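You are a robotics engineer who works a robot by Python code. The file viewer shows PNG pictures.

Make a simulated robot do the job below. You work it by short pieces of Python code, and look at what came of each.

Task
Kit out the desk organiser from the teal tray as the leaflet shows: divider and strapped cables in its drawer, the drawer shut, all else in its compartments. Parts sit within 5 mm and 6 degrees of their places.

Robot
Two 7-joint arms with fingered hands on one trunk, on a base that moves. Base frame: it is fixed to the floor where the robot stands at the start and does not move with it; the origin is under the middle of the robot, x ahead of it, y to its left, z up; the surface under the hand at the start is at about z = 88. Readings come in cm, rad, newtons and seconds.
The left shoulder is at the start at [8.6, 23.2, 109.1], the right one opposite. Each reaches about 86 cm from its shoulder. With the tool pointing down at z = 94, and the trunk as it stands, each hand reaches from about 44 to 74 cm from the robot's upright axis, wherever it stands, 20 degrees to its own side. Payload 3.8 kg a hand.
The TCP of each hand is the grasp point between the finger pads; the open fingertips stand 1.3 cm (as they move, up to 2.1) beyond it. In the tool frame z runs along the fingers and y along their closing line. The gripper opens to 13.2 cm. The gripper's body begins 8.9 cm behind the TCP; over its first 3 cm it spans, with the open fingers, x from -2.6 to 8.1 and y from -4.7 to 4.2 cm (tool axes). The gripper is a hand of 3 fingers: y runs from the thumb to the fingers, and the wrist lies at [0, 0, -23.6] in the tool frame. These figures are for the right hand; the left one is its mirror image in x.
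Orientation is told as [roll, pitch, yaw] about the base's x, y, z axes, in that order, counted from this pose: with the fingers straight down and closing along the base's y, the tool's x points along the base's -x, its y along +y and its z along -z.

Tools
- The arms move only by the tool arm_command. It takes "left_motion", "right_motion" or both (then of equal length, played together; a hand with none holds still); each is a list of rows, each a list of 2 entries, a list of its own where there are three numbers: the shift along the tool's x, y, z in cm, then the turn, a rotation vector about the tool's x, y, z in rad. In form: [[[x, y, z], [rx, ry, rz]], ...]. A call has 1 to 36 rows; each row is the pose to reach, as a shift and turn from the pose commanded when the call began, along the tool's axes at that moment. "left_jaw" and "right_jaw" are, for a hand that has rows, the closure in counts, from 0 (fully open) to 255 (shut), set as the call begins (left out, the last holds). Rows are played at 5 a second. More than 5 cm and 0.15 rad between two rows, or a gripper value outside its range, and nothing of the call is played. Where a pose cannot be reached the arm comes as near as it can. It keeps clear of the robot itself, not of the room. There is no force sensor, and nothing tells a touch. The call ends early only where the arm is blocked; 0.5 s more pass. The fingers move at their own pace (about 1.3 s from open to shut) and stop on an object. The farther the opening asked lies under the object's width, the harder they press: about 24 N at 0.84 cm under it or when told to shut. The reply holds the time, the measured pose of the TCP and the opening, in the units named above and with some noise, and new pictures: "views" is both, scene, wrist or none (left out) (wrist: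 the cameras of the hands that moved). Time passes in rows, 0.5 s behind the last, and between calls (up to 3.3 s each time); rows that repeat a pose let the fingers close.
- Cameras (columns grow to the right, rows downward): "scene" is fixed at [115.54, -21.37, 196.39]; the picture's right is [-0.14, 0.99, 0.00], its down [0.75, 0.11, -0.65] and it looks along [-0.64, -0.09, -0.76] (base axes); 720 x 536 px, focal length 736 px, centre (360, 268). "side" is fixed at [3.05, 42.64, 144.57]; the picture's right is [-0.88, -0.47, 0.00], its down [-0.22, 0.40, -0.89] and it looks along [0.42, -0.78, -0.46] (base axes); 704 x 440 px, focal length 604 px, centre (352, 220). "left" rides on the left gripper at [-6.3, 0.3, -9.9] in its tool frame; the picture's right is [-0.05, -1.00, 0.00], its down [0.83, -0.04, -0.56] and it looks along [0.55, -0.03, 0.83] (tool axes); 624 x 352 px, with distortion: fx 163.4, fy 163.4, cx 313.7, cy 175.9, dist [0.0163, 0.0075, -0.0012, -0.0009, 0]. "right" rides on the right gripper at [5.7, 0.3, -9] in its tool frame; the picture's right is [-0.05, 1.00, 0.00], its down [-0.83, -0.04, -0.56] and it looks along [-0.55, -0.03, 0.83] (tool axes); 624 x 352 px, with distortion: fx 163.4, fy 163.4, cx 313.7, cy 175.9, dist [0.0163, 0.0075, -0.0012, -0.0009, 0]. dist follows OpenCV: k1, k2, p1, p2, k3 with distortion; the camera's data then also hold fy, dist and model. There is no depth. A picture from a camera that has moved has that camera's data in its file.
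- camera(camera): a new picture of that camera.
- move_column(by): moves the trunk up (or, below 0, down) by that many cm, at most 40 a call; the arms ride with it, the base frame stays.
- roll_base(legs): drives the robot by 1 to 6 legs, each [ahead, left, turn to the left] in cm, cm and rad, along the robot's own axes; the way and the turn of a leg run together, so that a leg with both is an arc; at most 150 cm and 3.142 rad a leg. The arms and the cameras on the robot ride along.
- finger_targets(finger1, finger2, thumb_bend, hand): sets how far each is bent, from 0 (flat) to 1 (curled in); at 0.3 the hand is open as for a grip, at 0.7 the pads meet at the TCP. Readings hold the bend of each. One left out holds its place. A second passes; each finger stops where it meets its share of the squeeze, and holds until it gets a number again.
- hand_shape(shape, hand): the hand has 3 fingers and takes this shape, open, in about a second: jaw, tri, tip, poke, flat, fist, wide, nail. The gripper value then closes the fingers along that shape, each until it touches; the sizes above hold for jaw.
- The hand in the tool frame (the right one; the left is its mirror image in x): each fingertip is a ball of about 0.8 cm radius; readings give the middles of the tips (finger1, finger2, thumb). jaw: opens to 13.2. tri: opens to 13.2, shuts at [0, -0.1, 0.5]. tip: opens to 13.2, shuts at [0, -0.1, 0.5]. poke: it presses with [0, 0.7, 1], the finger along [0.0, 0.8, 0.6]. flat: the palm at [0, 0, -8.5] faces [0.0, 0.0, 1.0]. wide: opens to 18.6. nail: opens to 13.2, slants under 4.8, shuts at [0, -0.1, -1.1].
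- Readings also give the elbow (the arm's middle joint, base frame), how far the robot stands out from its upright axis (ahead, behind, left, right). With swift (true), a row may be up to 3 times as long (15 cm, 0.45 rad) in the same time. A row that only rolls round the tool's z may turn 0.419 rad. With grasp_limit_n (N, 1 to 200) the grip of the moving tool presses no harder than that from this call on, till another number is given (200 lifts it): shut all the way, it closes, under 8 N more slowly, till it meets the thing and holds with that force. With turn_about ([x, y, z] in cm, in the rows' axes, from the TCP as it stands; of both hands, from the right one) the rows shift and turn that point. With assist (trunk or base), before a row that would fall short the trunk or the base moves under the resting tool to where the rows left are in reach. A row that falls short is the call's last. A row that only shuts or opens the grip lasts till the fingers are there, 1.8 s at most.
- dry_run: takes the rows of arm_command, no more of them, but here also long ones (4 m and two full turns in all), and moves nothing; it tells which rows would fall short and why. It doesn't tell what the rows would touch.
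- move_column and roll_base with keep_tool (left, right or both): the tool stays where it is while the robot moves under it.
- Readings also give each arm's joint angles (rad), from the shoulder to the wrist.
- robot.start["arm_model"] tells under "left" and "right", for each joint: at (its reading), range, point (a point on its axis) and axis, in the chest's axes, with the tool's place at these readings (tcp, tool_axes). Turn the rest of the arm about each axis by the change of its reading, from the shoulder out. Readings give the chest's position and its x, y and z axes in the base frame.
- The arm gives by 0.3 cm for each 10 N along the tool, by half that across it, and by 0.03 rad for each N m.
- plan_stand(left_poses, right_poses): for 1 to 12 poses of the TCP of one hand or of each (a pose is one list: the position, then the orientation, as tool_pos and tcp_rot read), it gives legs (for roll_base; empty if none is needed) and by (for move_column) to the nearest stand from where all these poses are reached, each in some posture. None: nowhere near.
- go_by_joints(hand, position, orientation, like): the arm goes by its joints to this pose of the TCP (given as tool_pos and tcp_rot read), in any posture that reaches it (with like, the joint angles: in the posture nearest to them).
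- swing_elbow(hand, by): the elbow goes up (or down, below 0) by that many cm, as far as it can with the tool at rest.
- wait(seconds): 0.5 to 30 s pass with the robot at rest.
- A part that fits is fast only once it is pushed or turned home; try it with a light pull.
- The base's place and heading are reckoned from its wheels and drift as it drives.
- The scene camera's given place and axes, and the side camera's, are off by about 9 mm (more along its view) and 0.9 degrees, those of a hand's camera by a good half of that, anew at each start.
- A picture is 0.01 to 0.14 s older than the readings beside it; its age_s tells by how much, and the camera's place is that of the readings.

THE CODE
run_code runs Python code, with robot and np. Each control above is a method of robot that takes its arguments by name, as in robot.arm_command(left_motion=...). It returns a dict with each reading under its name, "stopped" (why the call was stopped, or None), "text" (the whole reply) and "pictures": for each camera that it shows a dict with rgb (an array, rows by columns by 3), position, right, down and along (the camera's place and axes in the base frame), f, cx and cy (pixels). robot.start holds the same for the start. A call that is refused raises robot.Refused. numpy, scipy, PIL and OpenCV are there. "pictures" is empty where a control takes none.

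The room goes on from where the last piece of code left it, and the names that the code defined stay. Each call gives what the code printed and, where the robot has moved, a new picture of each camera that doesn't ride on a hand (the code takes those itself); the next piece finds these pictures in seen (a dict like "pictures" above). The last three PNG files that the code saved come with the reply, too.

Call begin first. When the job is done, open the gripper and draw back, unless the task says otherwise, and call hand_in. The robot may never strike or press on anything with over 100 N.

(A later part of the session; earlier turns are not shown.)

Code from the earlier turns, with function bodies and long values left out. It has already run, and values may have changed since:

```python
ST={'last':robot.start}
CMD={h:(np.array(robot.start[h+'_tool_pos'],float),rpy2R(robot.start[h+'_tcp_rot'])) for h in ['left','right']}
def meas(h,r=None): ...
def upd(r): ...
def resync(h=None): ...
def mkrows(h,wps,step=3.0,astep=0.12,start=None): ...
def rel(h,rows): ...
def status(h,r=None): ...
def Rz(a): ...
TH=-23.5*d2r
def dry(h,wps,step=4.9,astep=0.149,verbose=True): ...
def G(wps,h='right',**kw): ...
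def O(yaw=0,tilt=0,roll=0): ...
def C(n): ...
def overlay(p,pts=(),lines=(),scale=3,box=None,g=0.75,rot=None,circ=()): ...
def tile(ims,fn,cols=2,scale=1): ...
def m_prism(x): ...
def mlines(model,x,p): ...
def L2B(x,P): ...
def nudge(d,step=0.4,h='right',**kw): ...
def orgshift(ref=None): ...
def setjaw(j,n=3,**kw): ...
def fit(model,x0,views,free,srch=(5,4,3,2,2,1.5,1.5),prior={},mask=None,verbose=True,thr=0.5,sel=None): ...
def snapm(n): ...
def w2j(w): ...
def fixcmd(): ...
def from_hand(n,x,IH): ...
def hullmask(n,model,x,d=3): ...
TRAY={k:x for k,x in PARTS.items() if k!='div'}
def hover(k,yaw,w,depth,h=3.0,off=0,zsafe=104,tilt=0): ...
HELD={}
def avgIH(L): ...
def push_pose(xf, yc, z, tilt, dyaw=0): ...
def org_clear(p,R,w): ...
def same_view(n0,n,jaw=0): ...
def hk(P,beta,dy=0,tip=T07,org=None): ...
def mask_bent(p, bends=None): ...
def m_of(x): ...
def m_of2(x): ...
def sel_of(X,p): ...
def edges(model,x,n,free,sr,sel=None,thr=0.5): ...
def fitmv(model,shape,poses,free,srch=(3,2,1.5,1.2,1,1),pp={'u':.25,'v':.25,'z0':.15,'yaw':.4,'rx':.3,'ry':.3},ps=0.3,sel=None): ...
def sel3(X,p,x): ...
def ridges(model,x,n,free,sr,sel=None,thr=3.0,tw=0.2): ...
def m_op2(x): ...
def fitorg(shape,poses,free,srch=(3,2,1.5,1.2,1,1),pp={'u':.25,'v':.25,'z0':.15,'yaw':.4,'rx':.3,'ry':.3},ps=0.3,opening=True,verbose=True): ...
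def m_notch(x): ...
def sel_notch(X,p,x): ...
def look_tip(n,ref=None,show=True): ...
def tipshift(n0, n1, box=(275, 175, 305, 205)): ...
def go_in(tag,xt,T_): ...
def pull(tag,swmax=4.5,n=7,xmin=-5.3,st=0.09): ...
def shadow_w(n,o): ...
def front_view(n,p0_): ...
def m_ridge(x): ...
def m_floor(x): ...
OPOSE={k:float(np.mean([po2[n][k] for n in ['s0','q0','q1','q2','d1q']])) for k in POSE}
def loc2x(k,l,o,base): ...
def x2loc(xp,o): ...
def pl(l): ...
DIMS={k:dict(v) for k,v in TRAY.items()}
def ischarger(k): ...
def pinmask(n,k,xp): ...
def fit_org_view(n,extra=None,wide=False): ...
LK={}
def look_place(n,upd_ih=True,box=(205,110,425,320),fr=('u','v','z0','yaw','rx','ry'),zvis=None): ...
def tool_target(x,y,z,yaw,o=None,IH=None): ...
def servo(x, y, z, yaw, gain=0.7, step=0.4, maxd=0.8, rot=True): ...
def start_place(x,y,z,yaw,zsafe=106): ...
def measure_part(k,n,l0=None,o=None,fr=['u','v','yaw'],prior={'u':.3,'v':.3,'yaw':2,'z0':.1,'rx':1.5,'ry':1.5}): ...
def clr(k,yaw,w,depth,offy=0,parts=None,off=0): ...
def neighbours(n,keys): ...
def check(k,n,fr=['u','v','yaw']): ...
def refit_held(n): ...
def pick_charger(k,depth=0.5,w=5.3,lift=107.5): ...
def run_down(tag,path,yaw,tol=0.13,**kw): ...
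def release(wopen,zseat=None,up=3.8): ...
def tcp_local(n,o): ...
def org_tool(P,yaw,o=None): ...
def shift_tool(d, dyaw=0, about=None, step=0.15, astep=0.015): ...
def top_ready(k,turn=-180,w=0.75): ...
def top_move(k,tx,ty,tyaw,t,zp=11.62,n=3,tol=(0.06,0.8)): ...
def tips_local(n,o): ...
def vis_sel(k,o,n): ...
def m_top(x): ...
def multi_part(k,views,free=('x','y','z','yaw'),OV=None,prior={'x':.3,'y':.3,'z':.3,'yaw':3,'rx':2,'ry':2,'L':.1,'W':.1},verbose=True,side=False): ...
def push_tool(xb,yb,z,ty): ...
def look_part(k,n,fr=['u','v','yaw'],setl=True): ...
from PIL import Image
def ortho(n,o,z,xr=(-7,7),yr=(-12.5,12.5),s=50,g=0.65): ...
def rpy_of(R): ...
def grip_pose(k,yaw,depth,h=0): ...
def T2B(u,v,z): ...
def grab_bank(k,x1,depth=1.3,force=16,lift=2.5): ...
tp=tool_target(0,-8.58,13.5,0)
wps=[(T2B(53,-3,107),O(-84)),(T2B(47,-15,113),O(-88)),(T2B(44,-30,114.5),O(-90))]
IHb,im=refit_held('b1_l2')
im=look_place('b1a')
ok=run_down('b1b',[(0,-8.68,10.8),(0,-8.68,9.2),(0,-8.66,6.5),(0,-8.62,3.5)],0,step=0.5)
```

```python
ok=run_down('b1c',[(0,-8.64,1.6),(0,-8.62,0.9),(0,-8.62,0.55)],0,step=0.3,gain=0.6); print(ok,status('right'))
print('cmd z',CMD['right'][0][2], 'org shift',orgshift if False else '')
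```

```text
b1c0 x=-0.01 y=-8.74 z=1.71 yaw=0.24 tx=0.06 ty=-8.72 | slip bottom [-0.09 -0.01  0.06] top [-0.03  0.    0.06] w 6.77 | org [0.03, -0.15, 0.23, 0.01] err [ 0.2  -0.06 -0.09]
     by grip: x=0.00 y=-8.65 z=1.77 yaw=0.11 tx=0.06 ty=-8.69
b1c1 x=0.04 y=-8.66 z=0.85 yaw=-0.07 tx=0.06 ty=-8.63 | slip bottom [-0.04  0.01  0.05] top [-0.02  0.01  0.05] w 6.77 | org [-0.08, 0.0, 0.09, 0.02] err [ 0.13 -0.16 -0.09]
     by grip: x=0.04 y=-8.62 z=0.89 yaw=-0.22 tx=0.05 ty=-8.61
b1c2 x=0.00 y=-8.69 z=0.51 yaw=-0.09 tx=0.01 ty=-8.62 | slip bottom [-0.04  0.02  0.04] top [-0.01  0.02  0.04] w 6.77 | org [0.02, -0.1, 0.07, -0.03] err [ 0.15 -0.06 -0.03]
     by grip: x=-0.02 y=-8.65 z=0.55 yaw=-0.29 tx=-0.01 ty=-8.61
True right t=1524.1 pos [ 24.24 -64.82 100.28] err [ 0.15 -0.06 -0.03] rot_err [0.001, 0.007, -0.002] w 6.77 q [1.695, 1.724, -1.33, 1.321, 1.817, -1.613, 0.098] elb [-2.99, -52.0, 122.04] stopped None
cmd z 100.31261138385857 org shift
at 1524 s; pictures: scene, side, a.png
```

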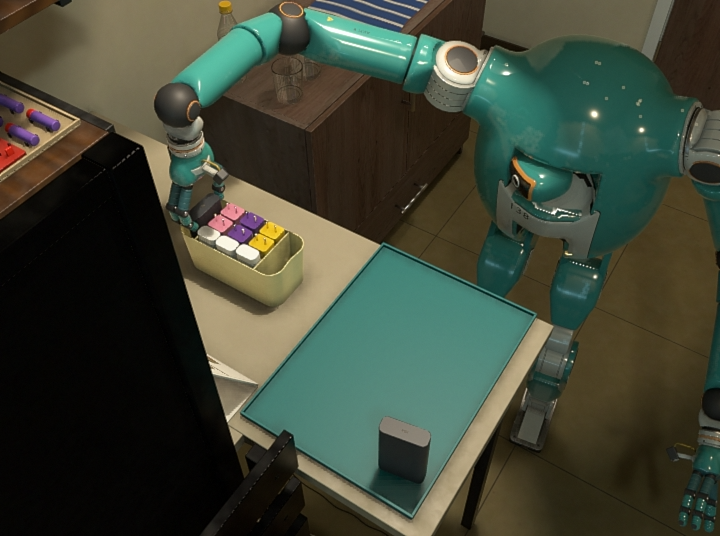

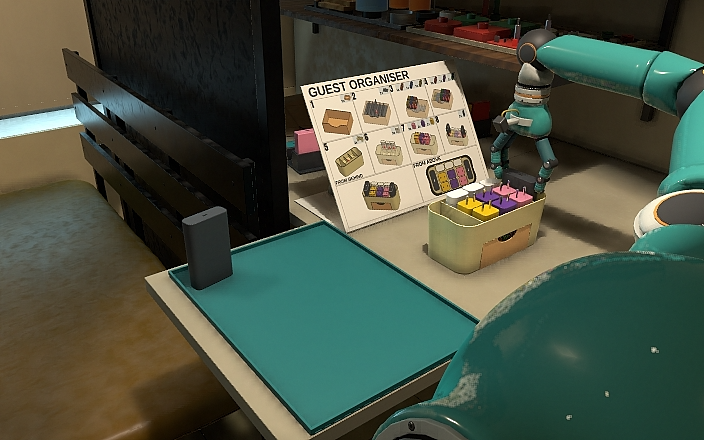

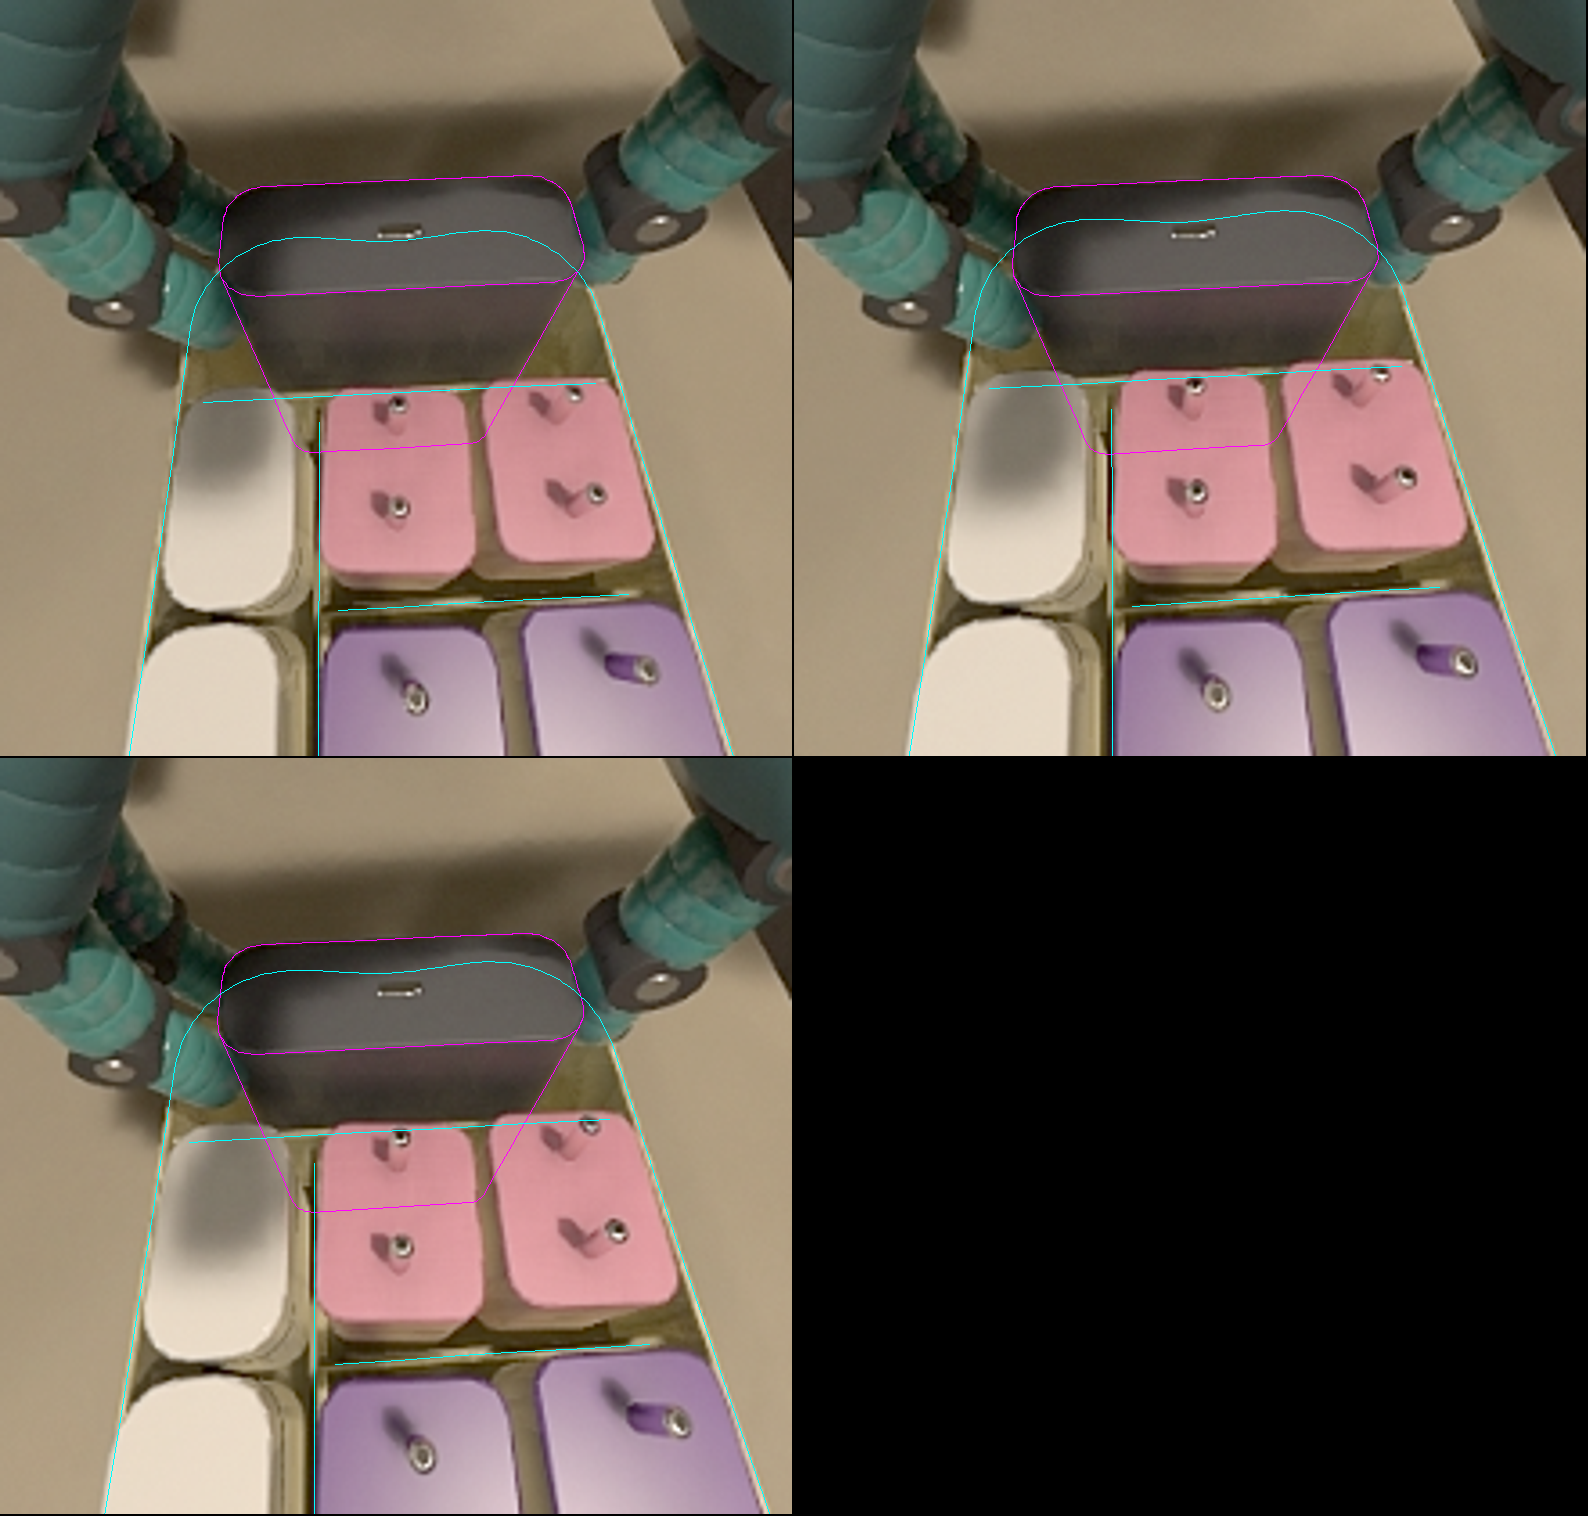

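```python
ims=[]; zs=[LK['l0']['z']]
for i in range(4):
    nudge([0,0,-0.15],0.15); ims.append(look_place(f'b1d{i}')); print('    by grip',pl(LK['l0']),'meas z',meas('right')[0][2],'cmd',round(CMD['right'][0][2],2))
    zs.append(LK['l']['z'])
    if meas('right')[0][2]-CMD['right'][0][2]>0.13 or abs(LK['slipt'][2]-0.05)>0.09: break
tile(ims[-2:],'a.png',cols=2)
```

```text
b1d0 x=0.05 y=-8.66 z=0.42 yaw=-0.17 tx=0.01 ty=-8.64 | slip bottom [-0.01  0.05  0.03] top [-0.02  0.02  0.03] w 6.77 | org [0.13, -0.11, 0.05, 0.04] err [ 0.14 -0.22  0.12]
    by grip x=-0.00 y=-8.66 z=0.45 yaw=-0.35 tx=-0.01 ty=-8.62 meas z 100.28 cmd 100.16
b1d1 x=0.07 y=-8.62 z=0.41 yaw=0.04 tx=0.02 ty=-8.57 | slip bottom [-0.04  0.09  0.01] top [-0.03  0.03  0.01] w 6.77 | org [0.06, -0.03, 0.01, -0.06] err [ 0.07 -0.02  0.09]
    by grip x=-0.02 y=-8.58 z=0.43 yaw=-0.16 tx=-0.02 ty=-8.54 meas z 100.1 cmd 100.01
b1d2 x=0.03 y=-8.65 z=0.38 yaw=-0.03 tx=-0.03 ty=-8.61 | slip bottom [-0.04  0.07  0.01] top [-0.04  0.02  0.01] w 6.77 | org [0.05, -0.02, 0.02, -0.02] err [ 0.03 -0.02  0.21]
    by grip x=-0.04 y=-8.60 z=0.39 yaw=-0.22 tx=-0.05 ty=-8.57 meas z 100.07 cmd 99.86
at 1527 s; pictures: scene, side, a.png
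```

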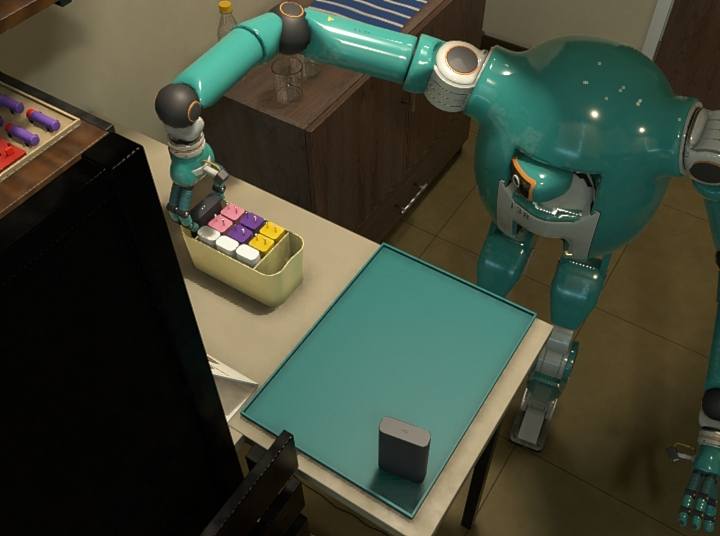

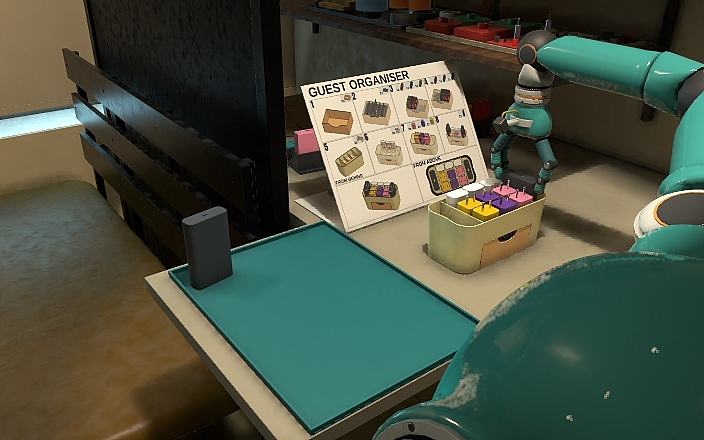

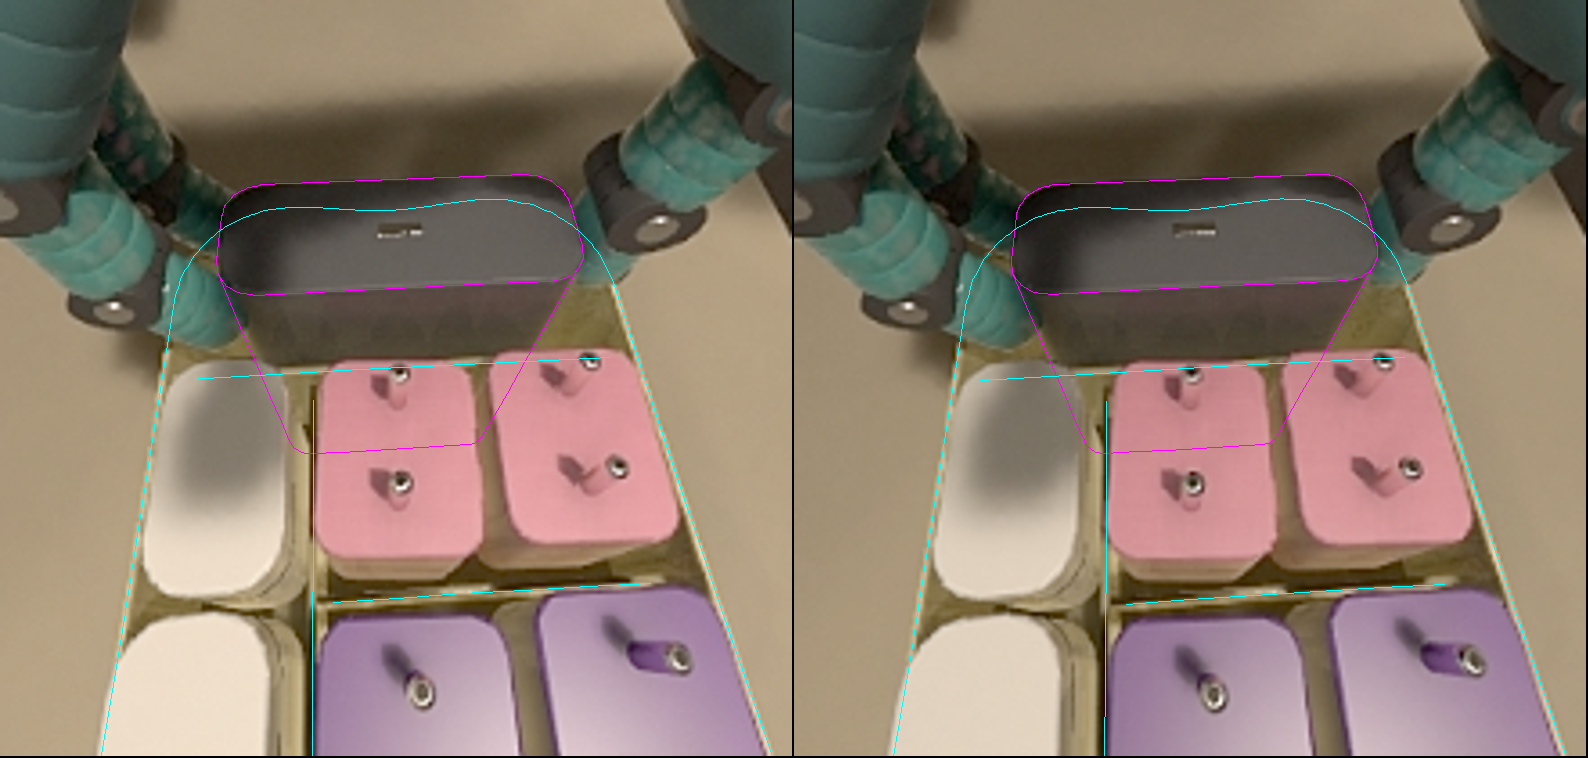

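```python
nudge([0,0,0.15],0.15)
setjaw(255,3,grasp_limit_n=4)
release(9.0,zseat=0.38,up=4.0); print(status('right'))
```

```text
after release x=-0.05 y=-8.64 z=0.40 yaw=-0.17 tx=-0.05 ty=-8.64 w 8.91
from above x=-0.03 y=-8.63 z=0.38 yaw=0.10 tx=-0.03 ty=-8.63
right t=1533.8 pos [ 24.15 -64.87 103.92] err [ 0.06 -0.11 -0.09] rot_err [-0.001, 0.008, -0.003] w 8.91 q [1.749, 1.717, -1.281, 1.281, 1.794, -1.717, 0.091] elb [-2.37, -52.14, 122.49] stopped None
at 1534 s; pictures: scene, side, b.png
```

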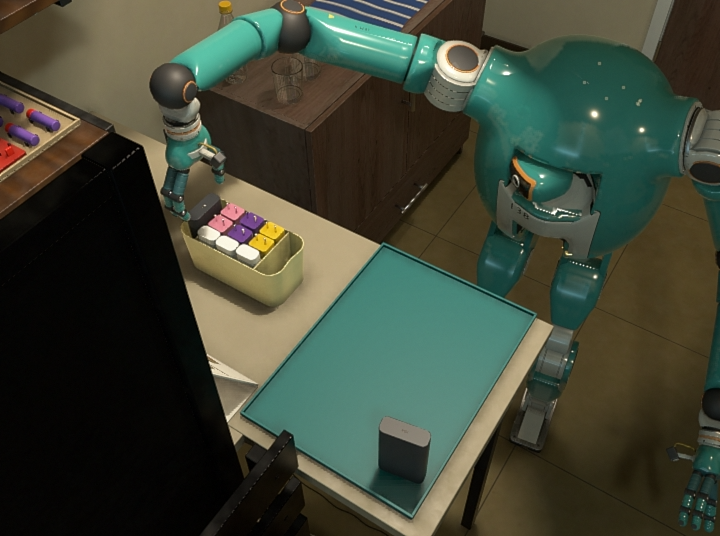

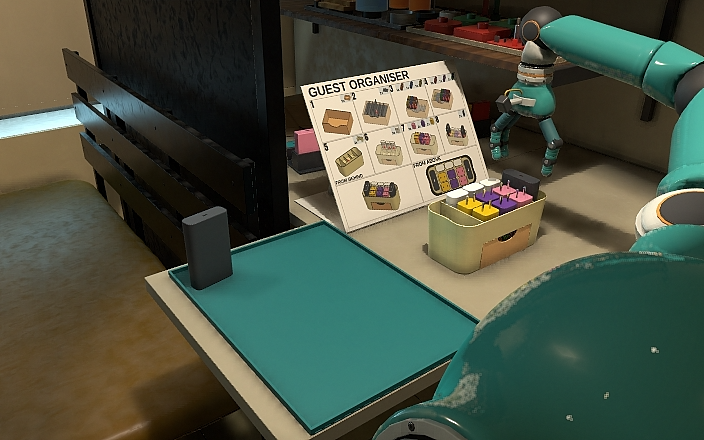

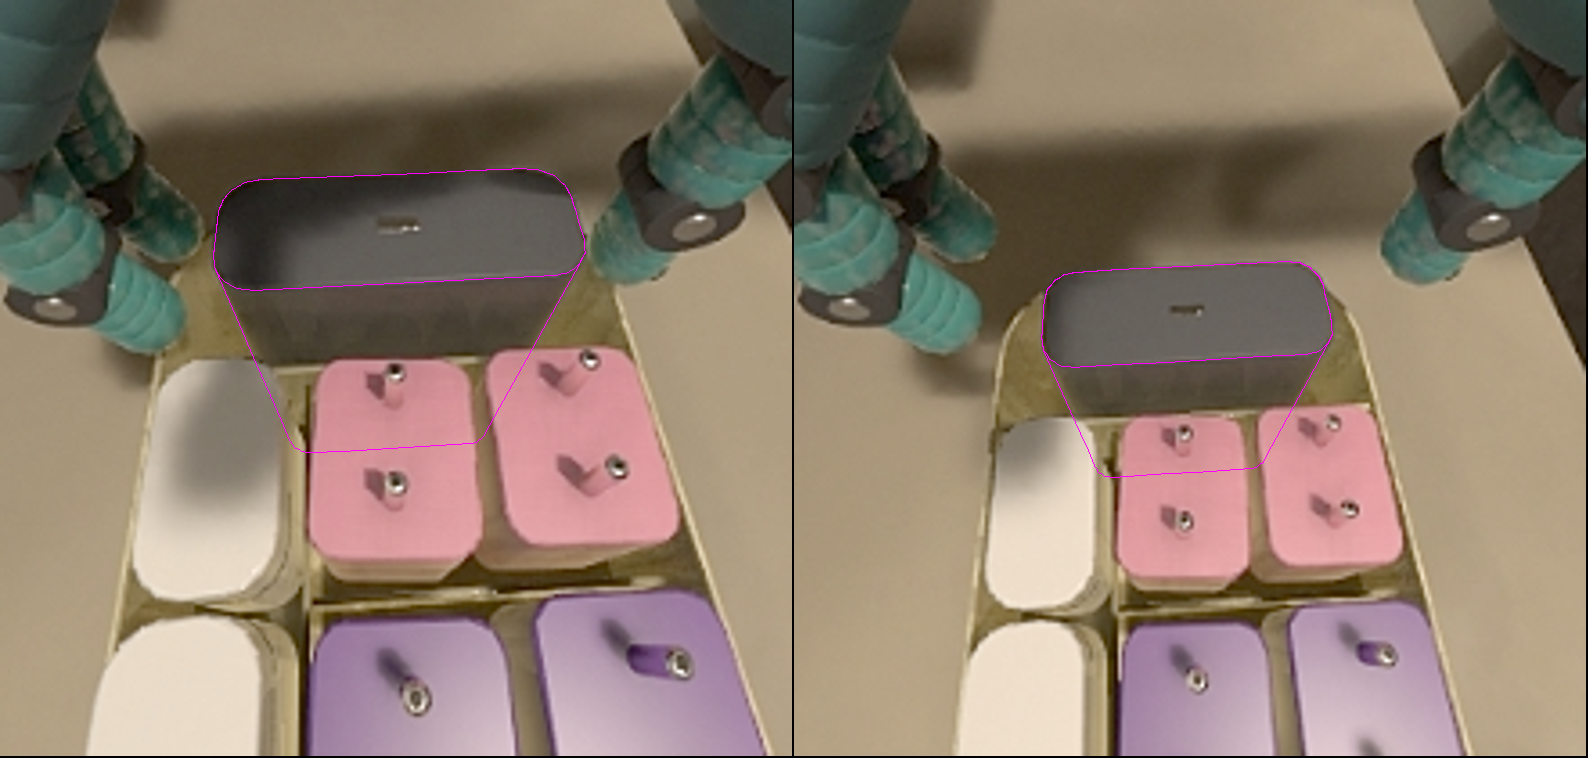

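```python
nudge([0,0,4],1.5)
G([(T2B(46,-30,109),O(-80)),(T2B(50,-10,108),O(-20)),(T2B(56,1,106),O(8.7))],jaw=w2j(10),quiet=True); fixcmd(); print(status('right'))
print({k:ST['last'][k] for k in ['robot x, y, heading','stands out','chest position','chest axes','trunk travel left (down, up)']})
def pose6(p,R): return [round(float(a),3) for a in np.r_[p,rpy_of(R)]]
poses=[pose6(*grip_pose('bank2',8.7,1.3,h)) for h in (0,3.5)]
r=robot.plan_stand(right_poses=poses); print(r['text'])
poses+= [pose6(*org_tool([0,8.58,z],-90)) for z in (12,24.5)]
r=robot.plan_stand(right_poses=poses); print(r['text'])
for tilt in (0,10,20,30):
  for h in (0,3.5):
    x=TRAY['bank2']; Rg=O(8.7,tilt); Pg=L2B(x,[0,0,x['H']-1.3+h])-Rg@[0,0,0.47]
    rows=mkrows('right',[(Pg,Rg)],100,1.0); r=robot.dry_run(right_motion=rel('right',rows)); print(tilt,h,r['text'].split('\n')[0][:260])
snapm('b2far'); Image.fromarray(C('b2far')['rgb']).resize((1248,704),Image.LANCZOS).save('a.png')
lp=robot.camera(camera='left')['pictures']['left']; Image.fromarray(lp['rgb']).resize((1248,704),Image.LANCZOS).save('b.png'); print(lp['position'],lp['along'],lp['right'],lp['down'])
```

```text
right t=1539.6 pos [ 51.81 -21.48 105.84] err [ 0.06 -0.07 -0.16] rot_err [0.006, 0.006, 0.002] w 9.88 q [2.077, 0.653, -1.236, 1.066, 1.735, -1.787, -0.761] elb [25.93, -34.08, 122.76] stopped None
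{'robot x, y, heading': [-1.02, 3.59, -0.342], 'stands out': [63.4, 28.0, 51.8, 33.8], 'chest position': [1.11, 2.86, 113.27], 'chest axes': [[0.8888, -0.3175, -0.3305], [0.3364, 0.9417, 0.0], [0.3113, -0.1112, 0.9438]], 'trunk travel left (down, up)': [-42.9, 5.3]}
legs: [[7.5, 7.5, 0.0], [0.0, 0.0, 0.524]]
by: 0.0
legs: [[7.5, 7.5, 0.0], [0.0, 0.0, 0.524]]
by: 0.0
0 0 right hand would fall short: row 1 (row 1: the arm is stretched; short by 7.7 cm and 0.0 rad; no clear posture reaches the last pose from here; it does with the base 20.0 cm ahead and 0.0 to the left; it does with the tool turned by [-0.14, -0.506, 0.0] rad ab
0 3.5 right hand would fall short: row 1 (row 1: the arm is stretched; short by 7.4 cm and 0.0 rad; no clear posture reaches the last pose from here; it does with the base 20.0 cm ahead and 0.0 to the left; it does with the tool turned by [-0.14, -0.506, 0.0] rad ab
10 0 right hand would fall short: row 1 (row 1: the arm is stretched; short by 4.0 cm and 0.035 rad; no clear posture reaches the last pose from here; it does with the base 10.0 cm ahead and 0.0 to the left; it does with the tool turned by [0.262, -0.454, 0.07] rad
10 3.5 right hand would fall short: row 1 (row 1: the arm is stretched; short by 4.4 cm and 0.052 rad; no clear posture reaches the last pose from here; it does with the base 10.0 cm ahead and 0.0 to the left; it does with the tool turned by [0.262, -0.454, 0.07] rad
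20 0 every row is in reach
20 3.5 every row is in reach
30 0 every row is in reach
30 3.5 every row is in reach
[42.4  30.8  57.31] [ 0.92  0.34 -0.18] [-0.34  0.51 -0.79] [-0.18  0.79  0.58]
at 1540 s; pictures: scene, side, a.png, b.png
```

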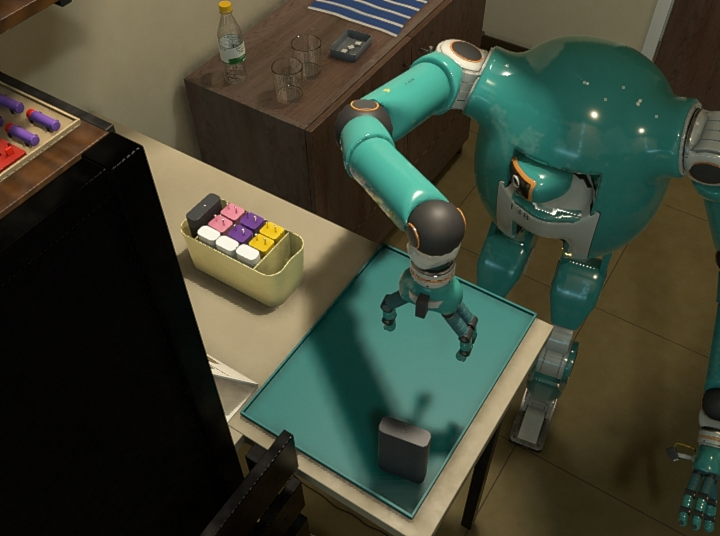

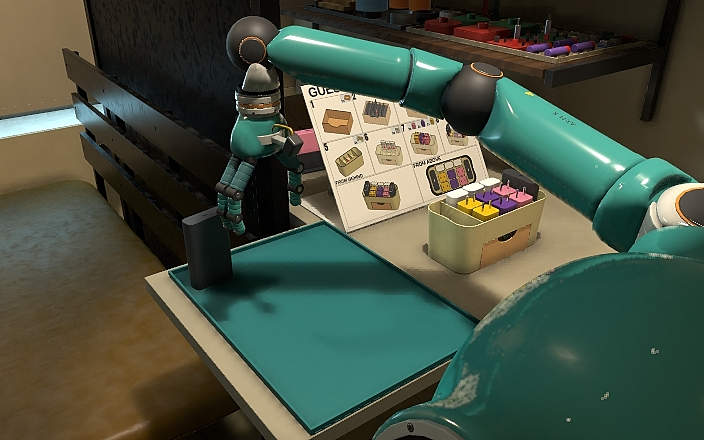

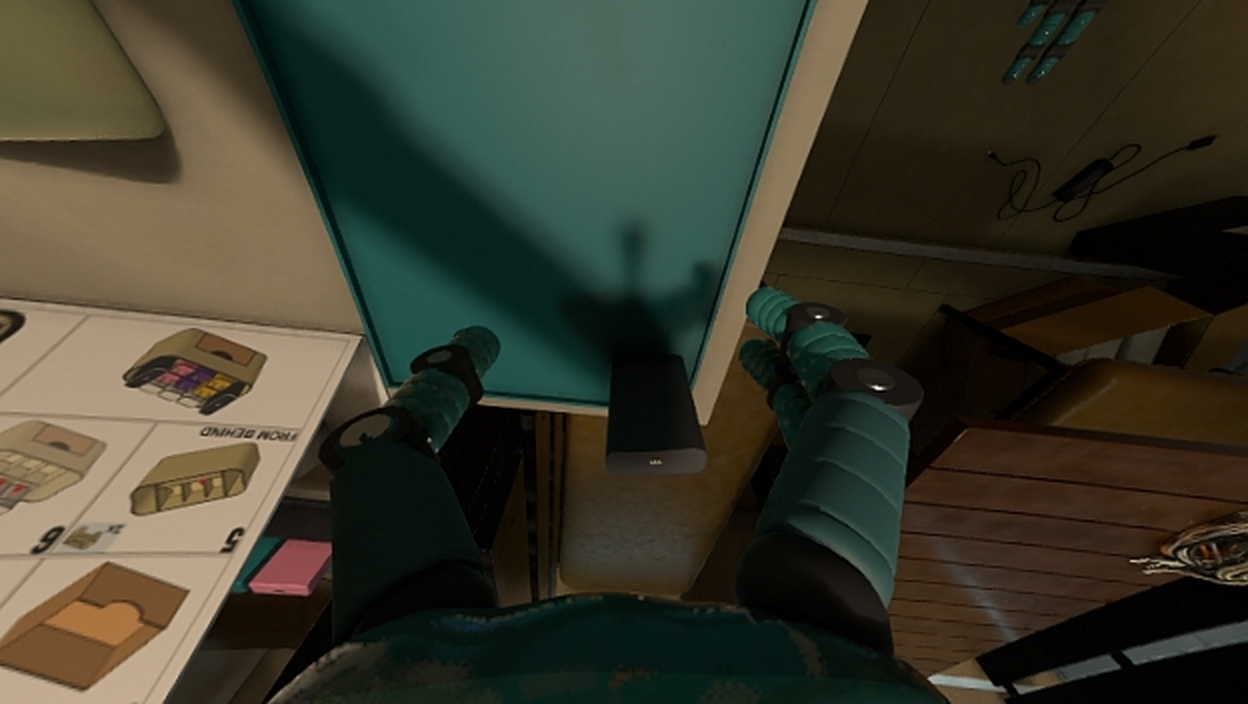

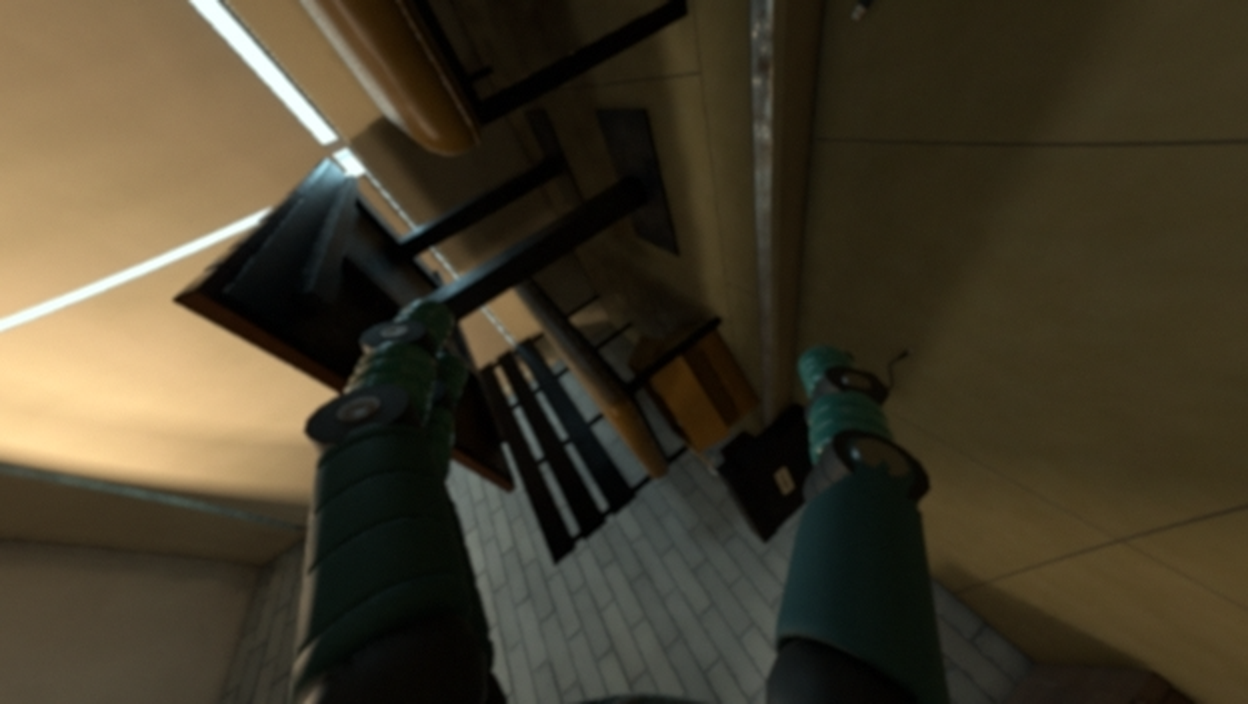

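```python
r=upd(robot.roll_base(legs=[[5.5,2.0,0.0],[0,0,0.25]],keep_tool='right')); print(r['stopped'],r['text'][:300]); upd(robot.wait(seconds=1.0)); resync()
print(status('right')); print({k:ST['last'][k] for k in ['robot x, y, heading','stands out','chest position']})
for h in (4,0):
    rows=mkrows('right',[grip_pose('bank2',8.7,1.3,h)],100,1.0); r=robot.dry_run(right_motion=rel('right',rows)); print(h,r['text'].split('\n')[0][:260])
rows=mkrows('right',[(T2B(52,-10,110),O(-40)),org_tool([0,8.58,25],-90),org_tool([0,8.58,11.8],-90)],100,1.0); r=robot.dry_run(right_motion=rel('right',rows)); print(r['text'].split('\n')[0][:360])
p=snapm('b2far2'); xa=fit(m_prism,TRAY['bank2'],['b2far2'],['u','v','yaw'],srch=(8,6,4,3,2,1.5,1.2),prior={'yaw':1.5})
xb=fit(m_prism,TRAY['bank2'],['b2far'],['u','v','yaw'],srch=(8,6,4,3,2,1.5,1.2),prior={'yaw':1.5})
tile([overlay(C('b2far'),lines=mlines(m_prism,xb,C('b2far')),scale=4,box=(240,120,420,290)),overlay(C('b2far2'),lines=mlines(m_prism,xa,C('b2far2')),scale=4,box=(240,120,420,290))],'a.png',cols=2)
```

```text
None clock: 1544.2
left_tool_pos: [49.98, 47.02, 55.14]
left_tcp_rot: [1.024, 0.442, -1.756]
left_gripper_width: 13.17
left_shape: jaw
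left_bend: [0.3, 0.3, 0.3]
left_fingertips: [[-1.28, 7.36, 0.52], [1.2, 7.34, 0.44], [0.03, -7.54, 0.32]]
left_joint angles: [-0.009, 0.428, 0.073, 1.33, -0.04, 0.058, 0.
right t=1545.2 pos [ 51.86 -21.5  105.84] err [0. 0. 0.] rot_err [0.0, 0.0, 0.0] w 9.88 q [1.995, 1.22, -1.215, 1.71, 1.874, -1.759, -0.426] elb [31.58, -42.2, 123.17] stopped None
{'robot x, y, heading': [4.5, 3.7, -0.091], 'stands out': [54.3, 28.0, 51.8, 50.1], 'chest position': [7.17, 3.47, 112.88]}
4 every row is in reach
0 every row is in reach
every row is in reach
{'u': 69.18, 'v': 4.96, 'yaw': 98.92} n 356 med 0.16 sd [0.03 0.02 0.86]
{'u': 69.15, 'v': 4.83, 'yaw': 99.09} n 358 med 0.14 sd [0.03 0.02 0.85]
at 1546 s; pictures: scene, side, a.png
```

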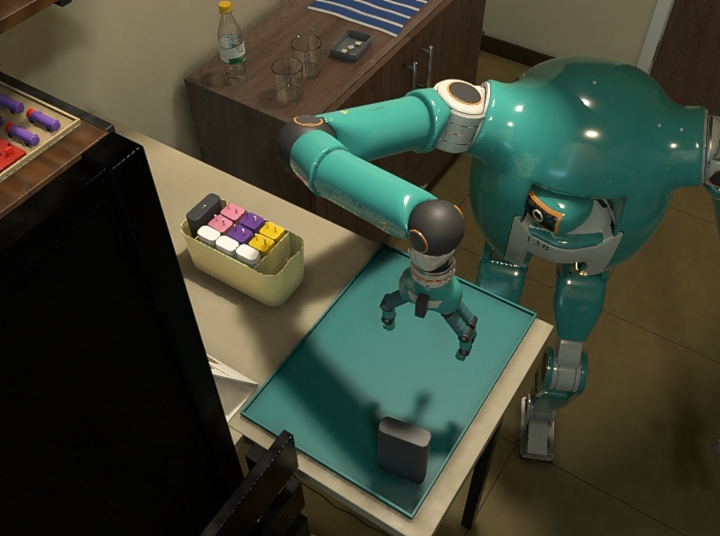

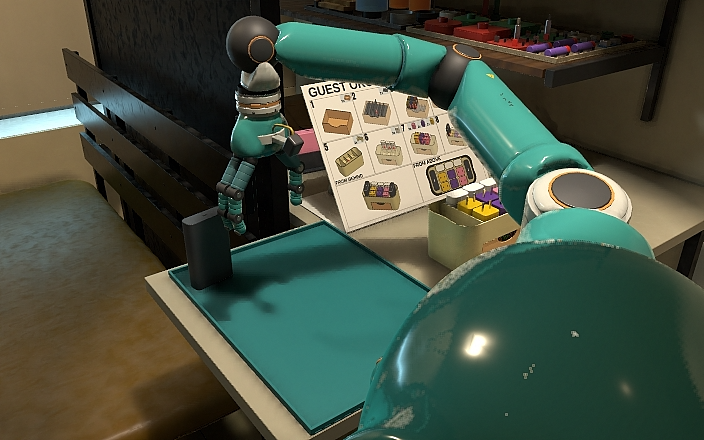

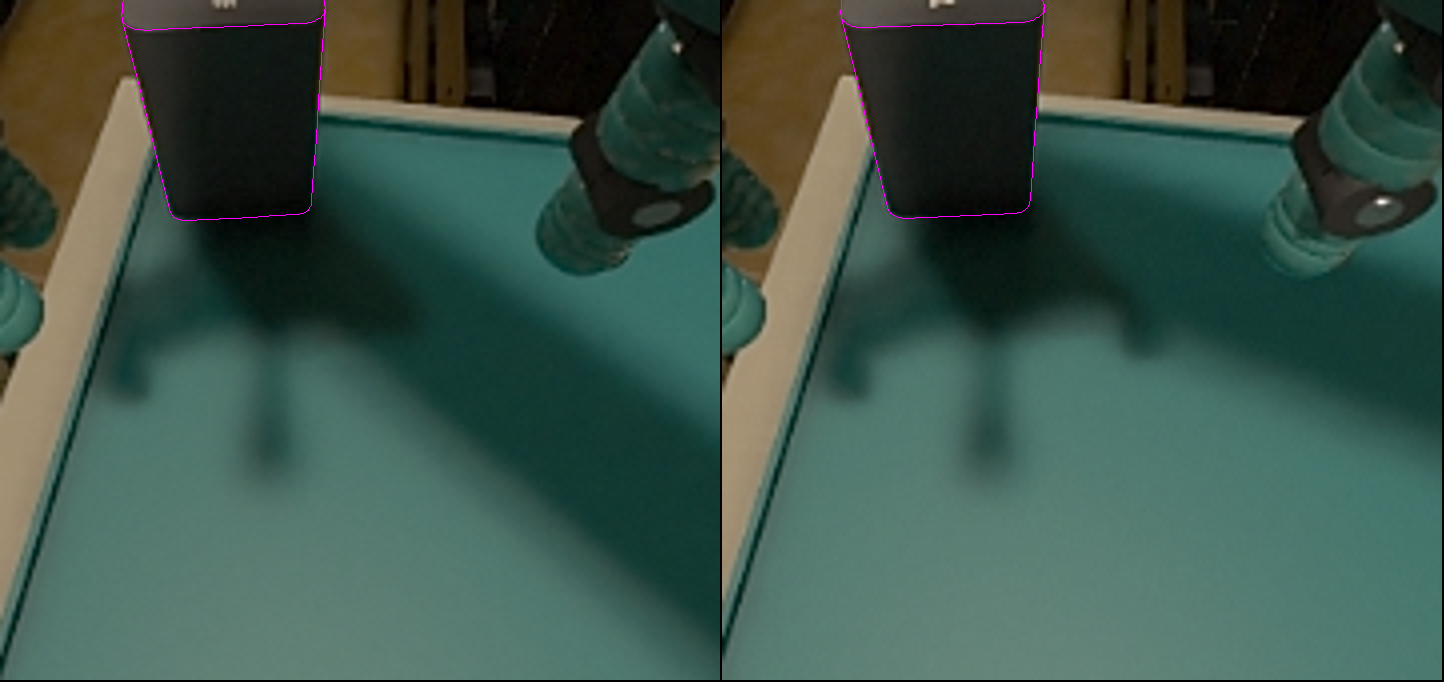

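```python
TRAY['bank2']=dict(xa)
x1,im=hover('bank2',8.8,10,1.3,h=4.0,zsafe=105.5); im.save('a.png'); print(status('right'))
```

```text
clearance {}
{'u': 69.27, 'v': 5.03, 'yaw': 98.81} n 377 med 0.24 sd [0.01 0.02 0.39]
bank2 moved by [0.09, 0.07, -0.11] tcp in part [-0.14  0.14 15.69] q [2.03, 0.878, -1.306, 0.965, 1.719, -1.768, -0.855]
right t=1548.2 pos [ 65.36 -23.27 104.19] err [-0.06 -0.23  0.1 ] rot_err [-0.003, 0.005, 0.001] w 9.88 q [2.03, 0.878, -1.306, 0.965, 1.719, -1.768, -0.855] elb [38.02, -33.52, 121.81] stopped None
at 1548 s; pictures: scene, side, a.png
```

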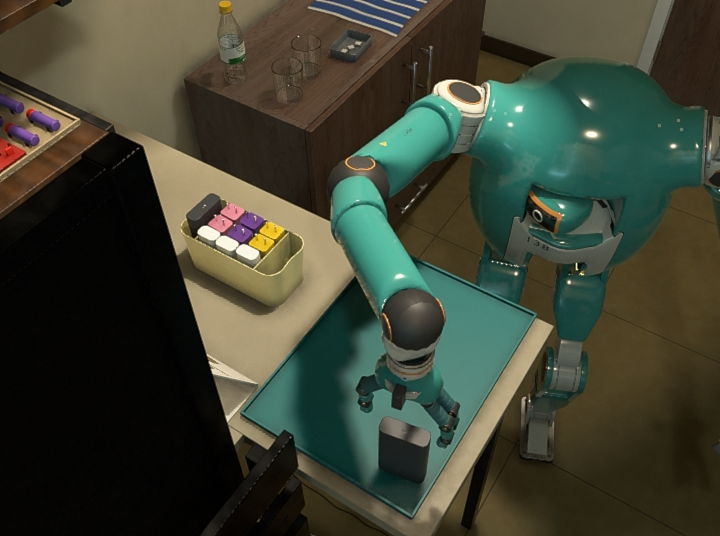

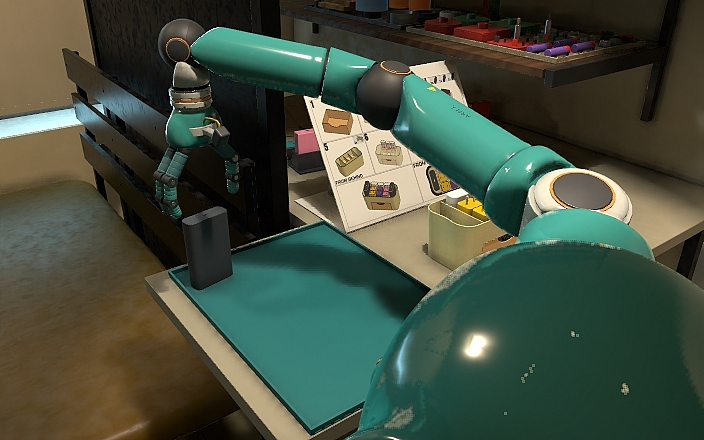

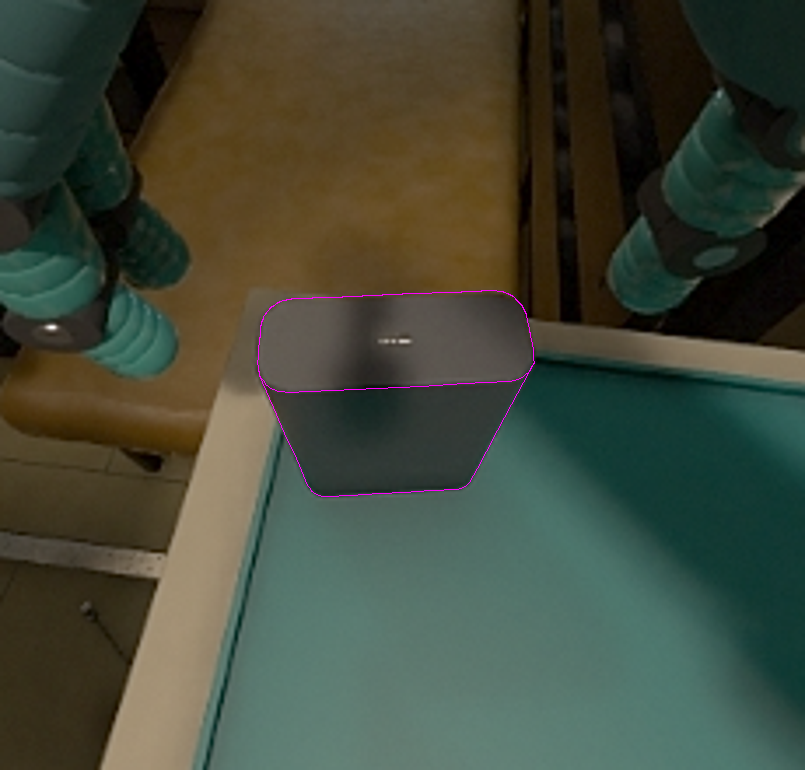

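```python
xx=dict(x1,**{a:DIMS['bank1'][a] for a in('L','W','r','H')})
x1=fit(m_prism,xx,['bank2_h'],['u','v','yaw','z0'],srch=(3,2,1.5,1.2),prior={'yaw':1.5,'z0':0.3})
DIMS['bank2']=dict(DIMS['bank2'],**{a:DIMS['bank1'][a] for a in('L','W','r','H')})
ims=grab_bank('bank2',x1); tile(ims,'a.png',cols=2); print(status('right'))
```

```text
{'u': 69.22, 'v': 5.03, 'yaw': 98.84, 'z0': 88.66} n 376 med 0.13 sd [0.02 0.02 0.36 0.05]
{'u': 69.2, 'v': 4.8, 'yaw': 98.78} n 369 med 0.52 sd [0.01 0.02 0.31]
bank2 moved by [-0.02, -0.23, -0.07] tcp in part [ 0.13  0.   11.18] q [1.95, 0.892, -1.299, 1.049, 1.691, -1.689, -0.812]
{'u': 69.31, 'v': 4.94, 'yaw': 98.53} n 383 med 0.18 sd [0.01 0.01 0.28]
bank2 moved by [0.09, -0.09, -0.32] tcp in part [ 0.05  0.1  11.63] q [1.953, 0.892, -1.297, 1.044, 1.691, -1.695, -0.815]
w 8.61
width 7.02
width 6.81 [[1.22, 4.02, 0.45], [-1.19, 4.01, 0.43], [0.01, -4.47, 0.46]]
{'u': 69.36, 'v': 5.0, 'z0': 91.1, 'yaw': 98.58, 'rx': -0.2, 'ry': -0.09} n 303 med 0.11 sd [0.02 0.04 0.04 0.34 0.14 0.31]
at grip bottom [-0.04 -0.03 11.63] top [-0.1  -0.05 -0.72] rot [ 0.3  0.2 89.7]
lifted  bottom [-0.05  0.01 11.7 ] top [-0.08 -0.02 -0.65] rot [ 0.2 -0.  89.8] w 6.81
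right t=1559.7 pos [ 65.46 -23.06 102.76] err [-0.04 -0.02 -0.05] rot_err [-0.003, 0.002, -0.003] w 6.81 q [1.993, 0.885, -1.281, 1.004, 1.695, -1.744, -0.833] elb [38.04, -33.84, 120.75] stopped None
at 1560 s; pictures: scene, side, a.png
```

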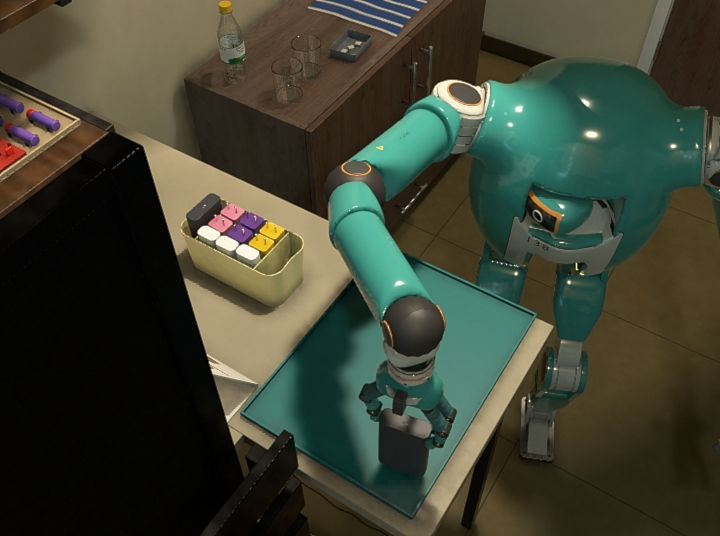

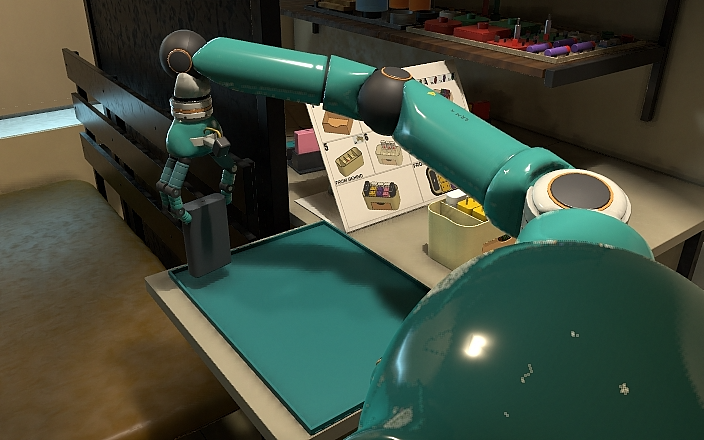

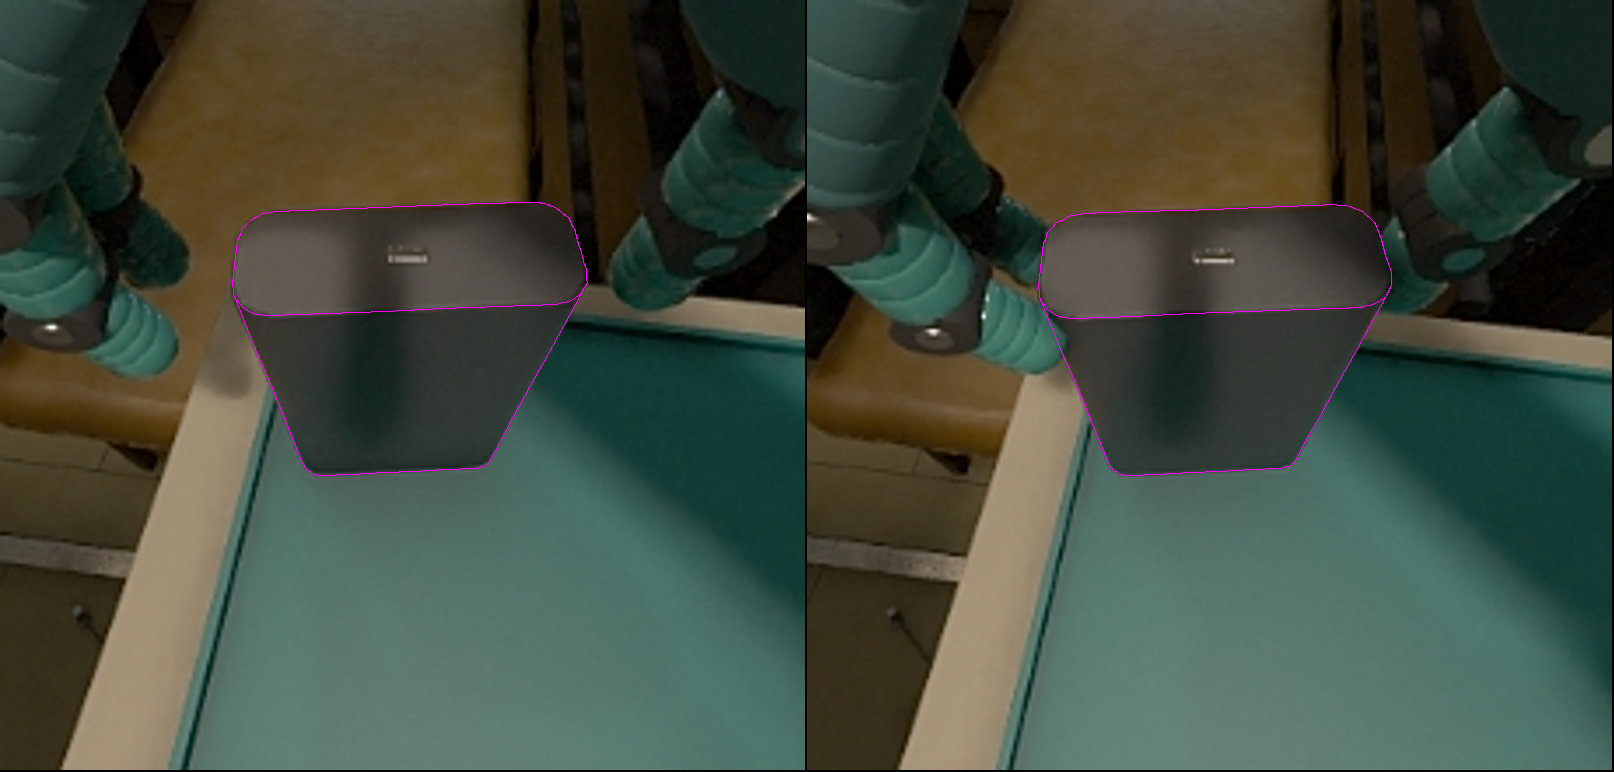

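```python
fixcmd()
wps=[(T2B(63,1,105),O(0)),(T2B(54,-10,110),O(-45)),(T2B(48.3,-24,113),O(-91.4))]
print(dry('right',wps+[tool_target(0,8.58,12.5,0),tool_target(0,8.58,0.3,0)]))
G(wps,step=2.0,astep=0.08,quiet=True); fixcmd(); print(status('right'))
IHb,im=refit_held('b2_l2'); HELD['IH']=avgIH([HELD['IH'],IHb])
n='b2_l2'; x0=from_hand(n,HELD['x'],HELD['IH']); o=fit_org_view(n,hullmask(n,m_prism,x0),wide=True); print([round(o[a]-OPOSE[a],2) for a in('u','v','z0','yaw')])
im2=overlay(C(n),lines=[(L,(0,255,255)) for L in mlines(m_ridge,o,C(n))],scale=3.5,box=(200,100,430,320))
tile([im,im2],'a.png',cols=2)
```

```text
True
right t=1565.1 pos [ 34.58 -41.24 113.01] err [-0.14  0.03  0.01] rot_err [-0.003, 0.0, -0.006] w 6.81 q [2.056, 1.972, -1.175, 1.958, 2.054, -1.95, 0.902] elb [8.95, -50.53, 124.38] stopped None
bottom [-0.08 -0.02 11.76] top [-0.11  0.   -0.59] rot [ 0.   0.2 89.8]
[0.03, -0.01, 0.01, 0.01]
at 1566 s; pictures: scene, side, a.png
```

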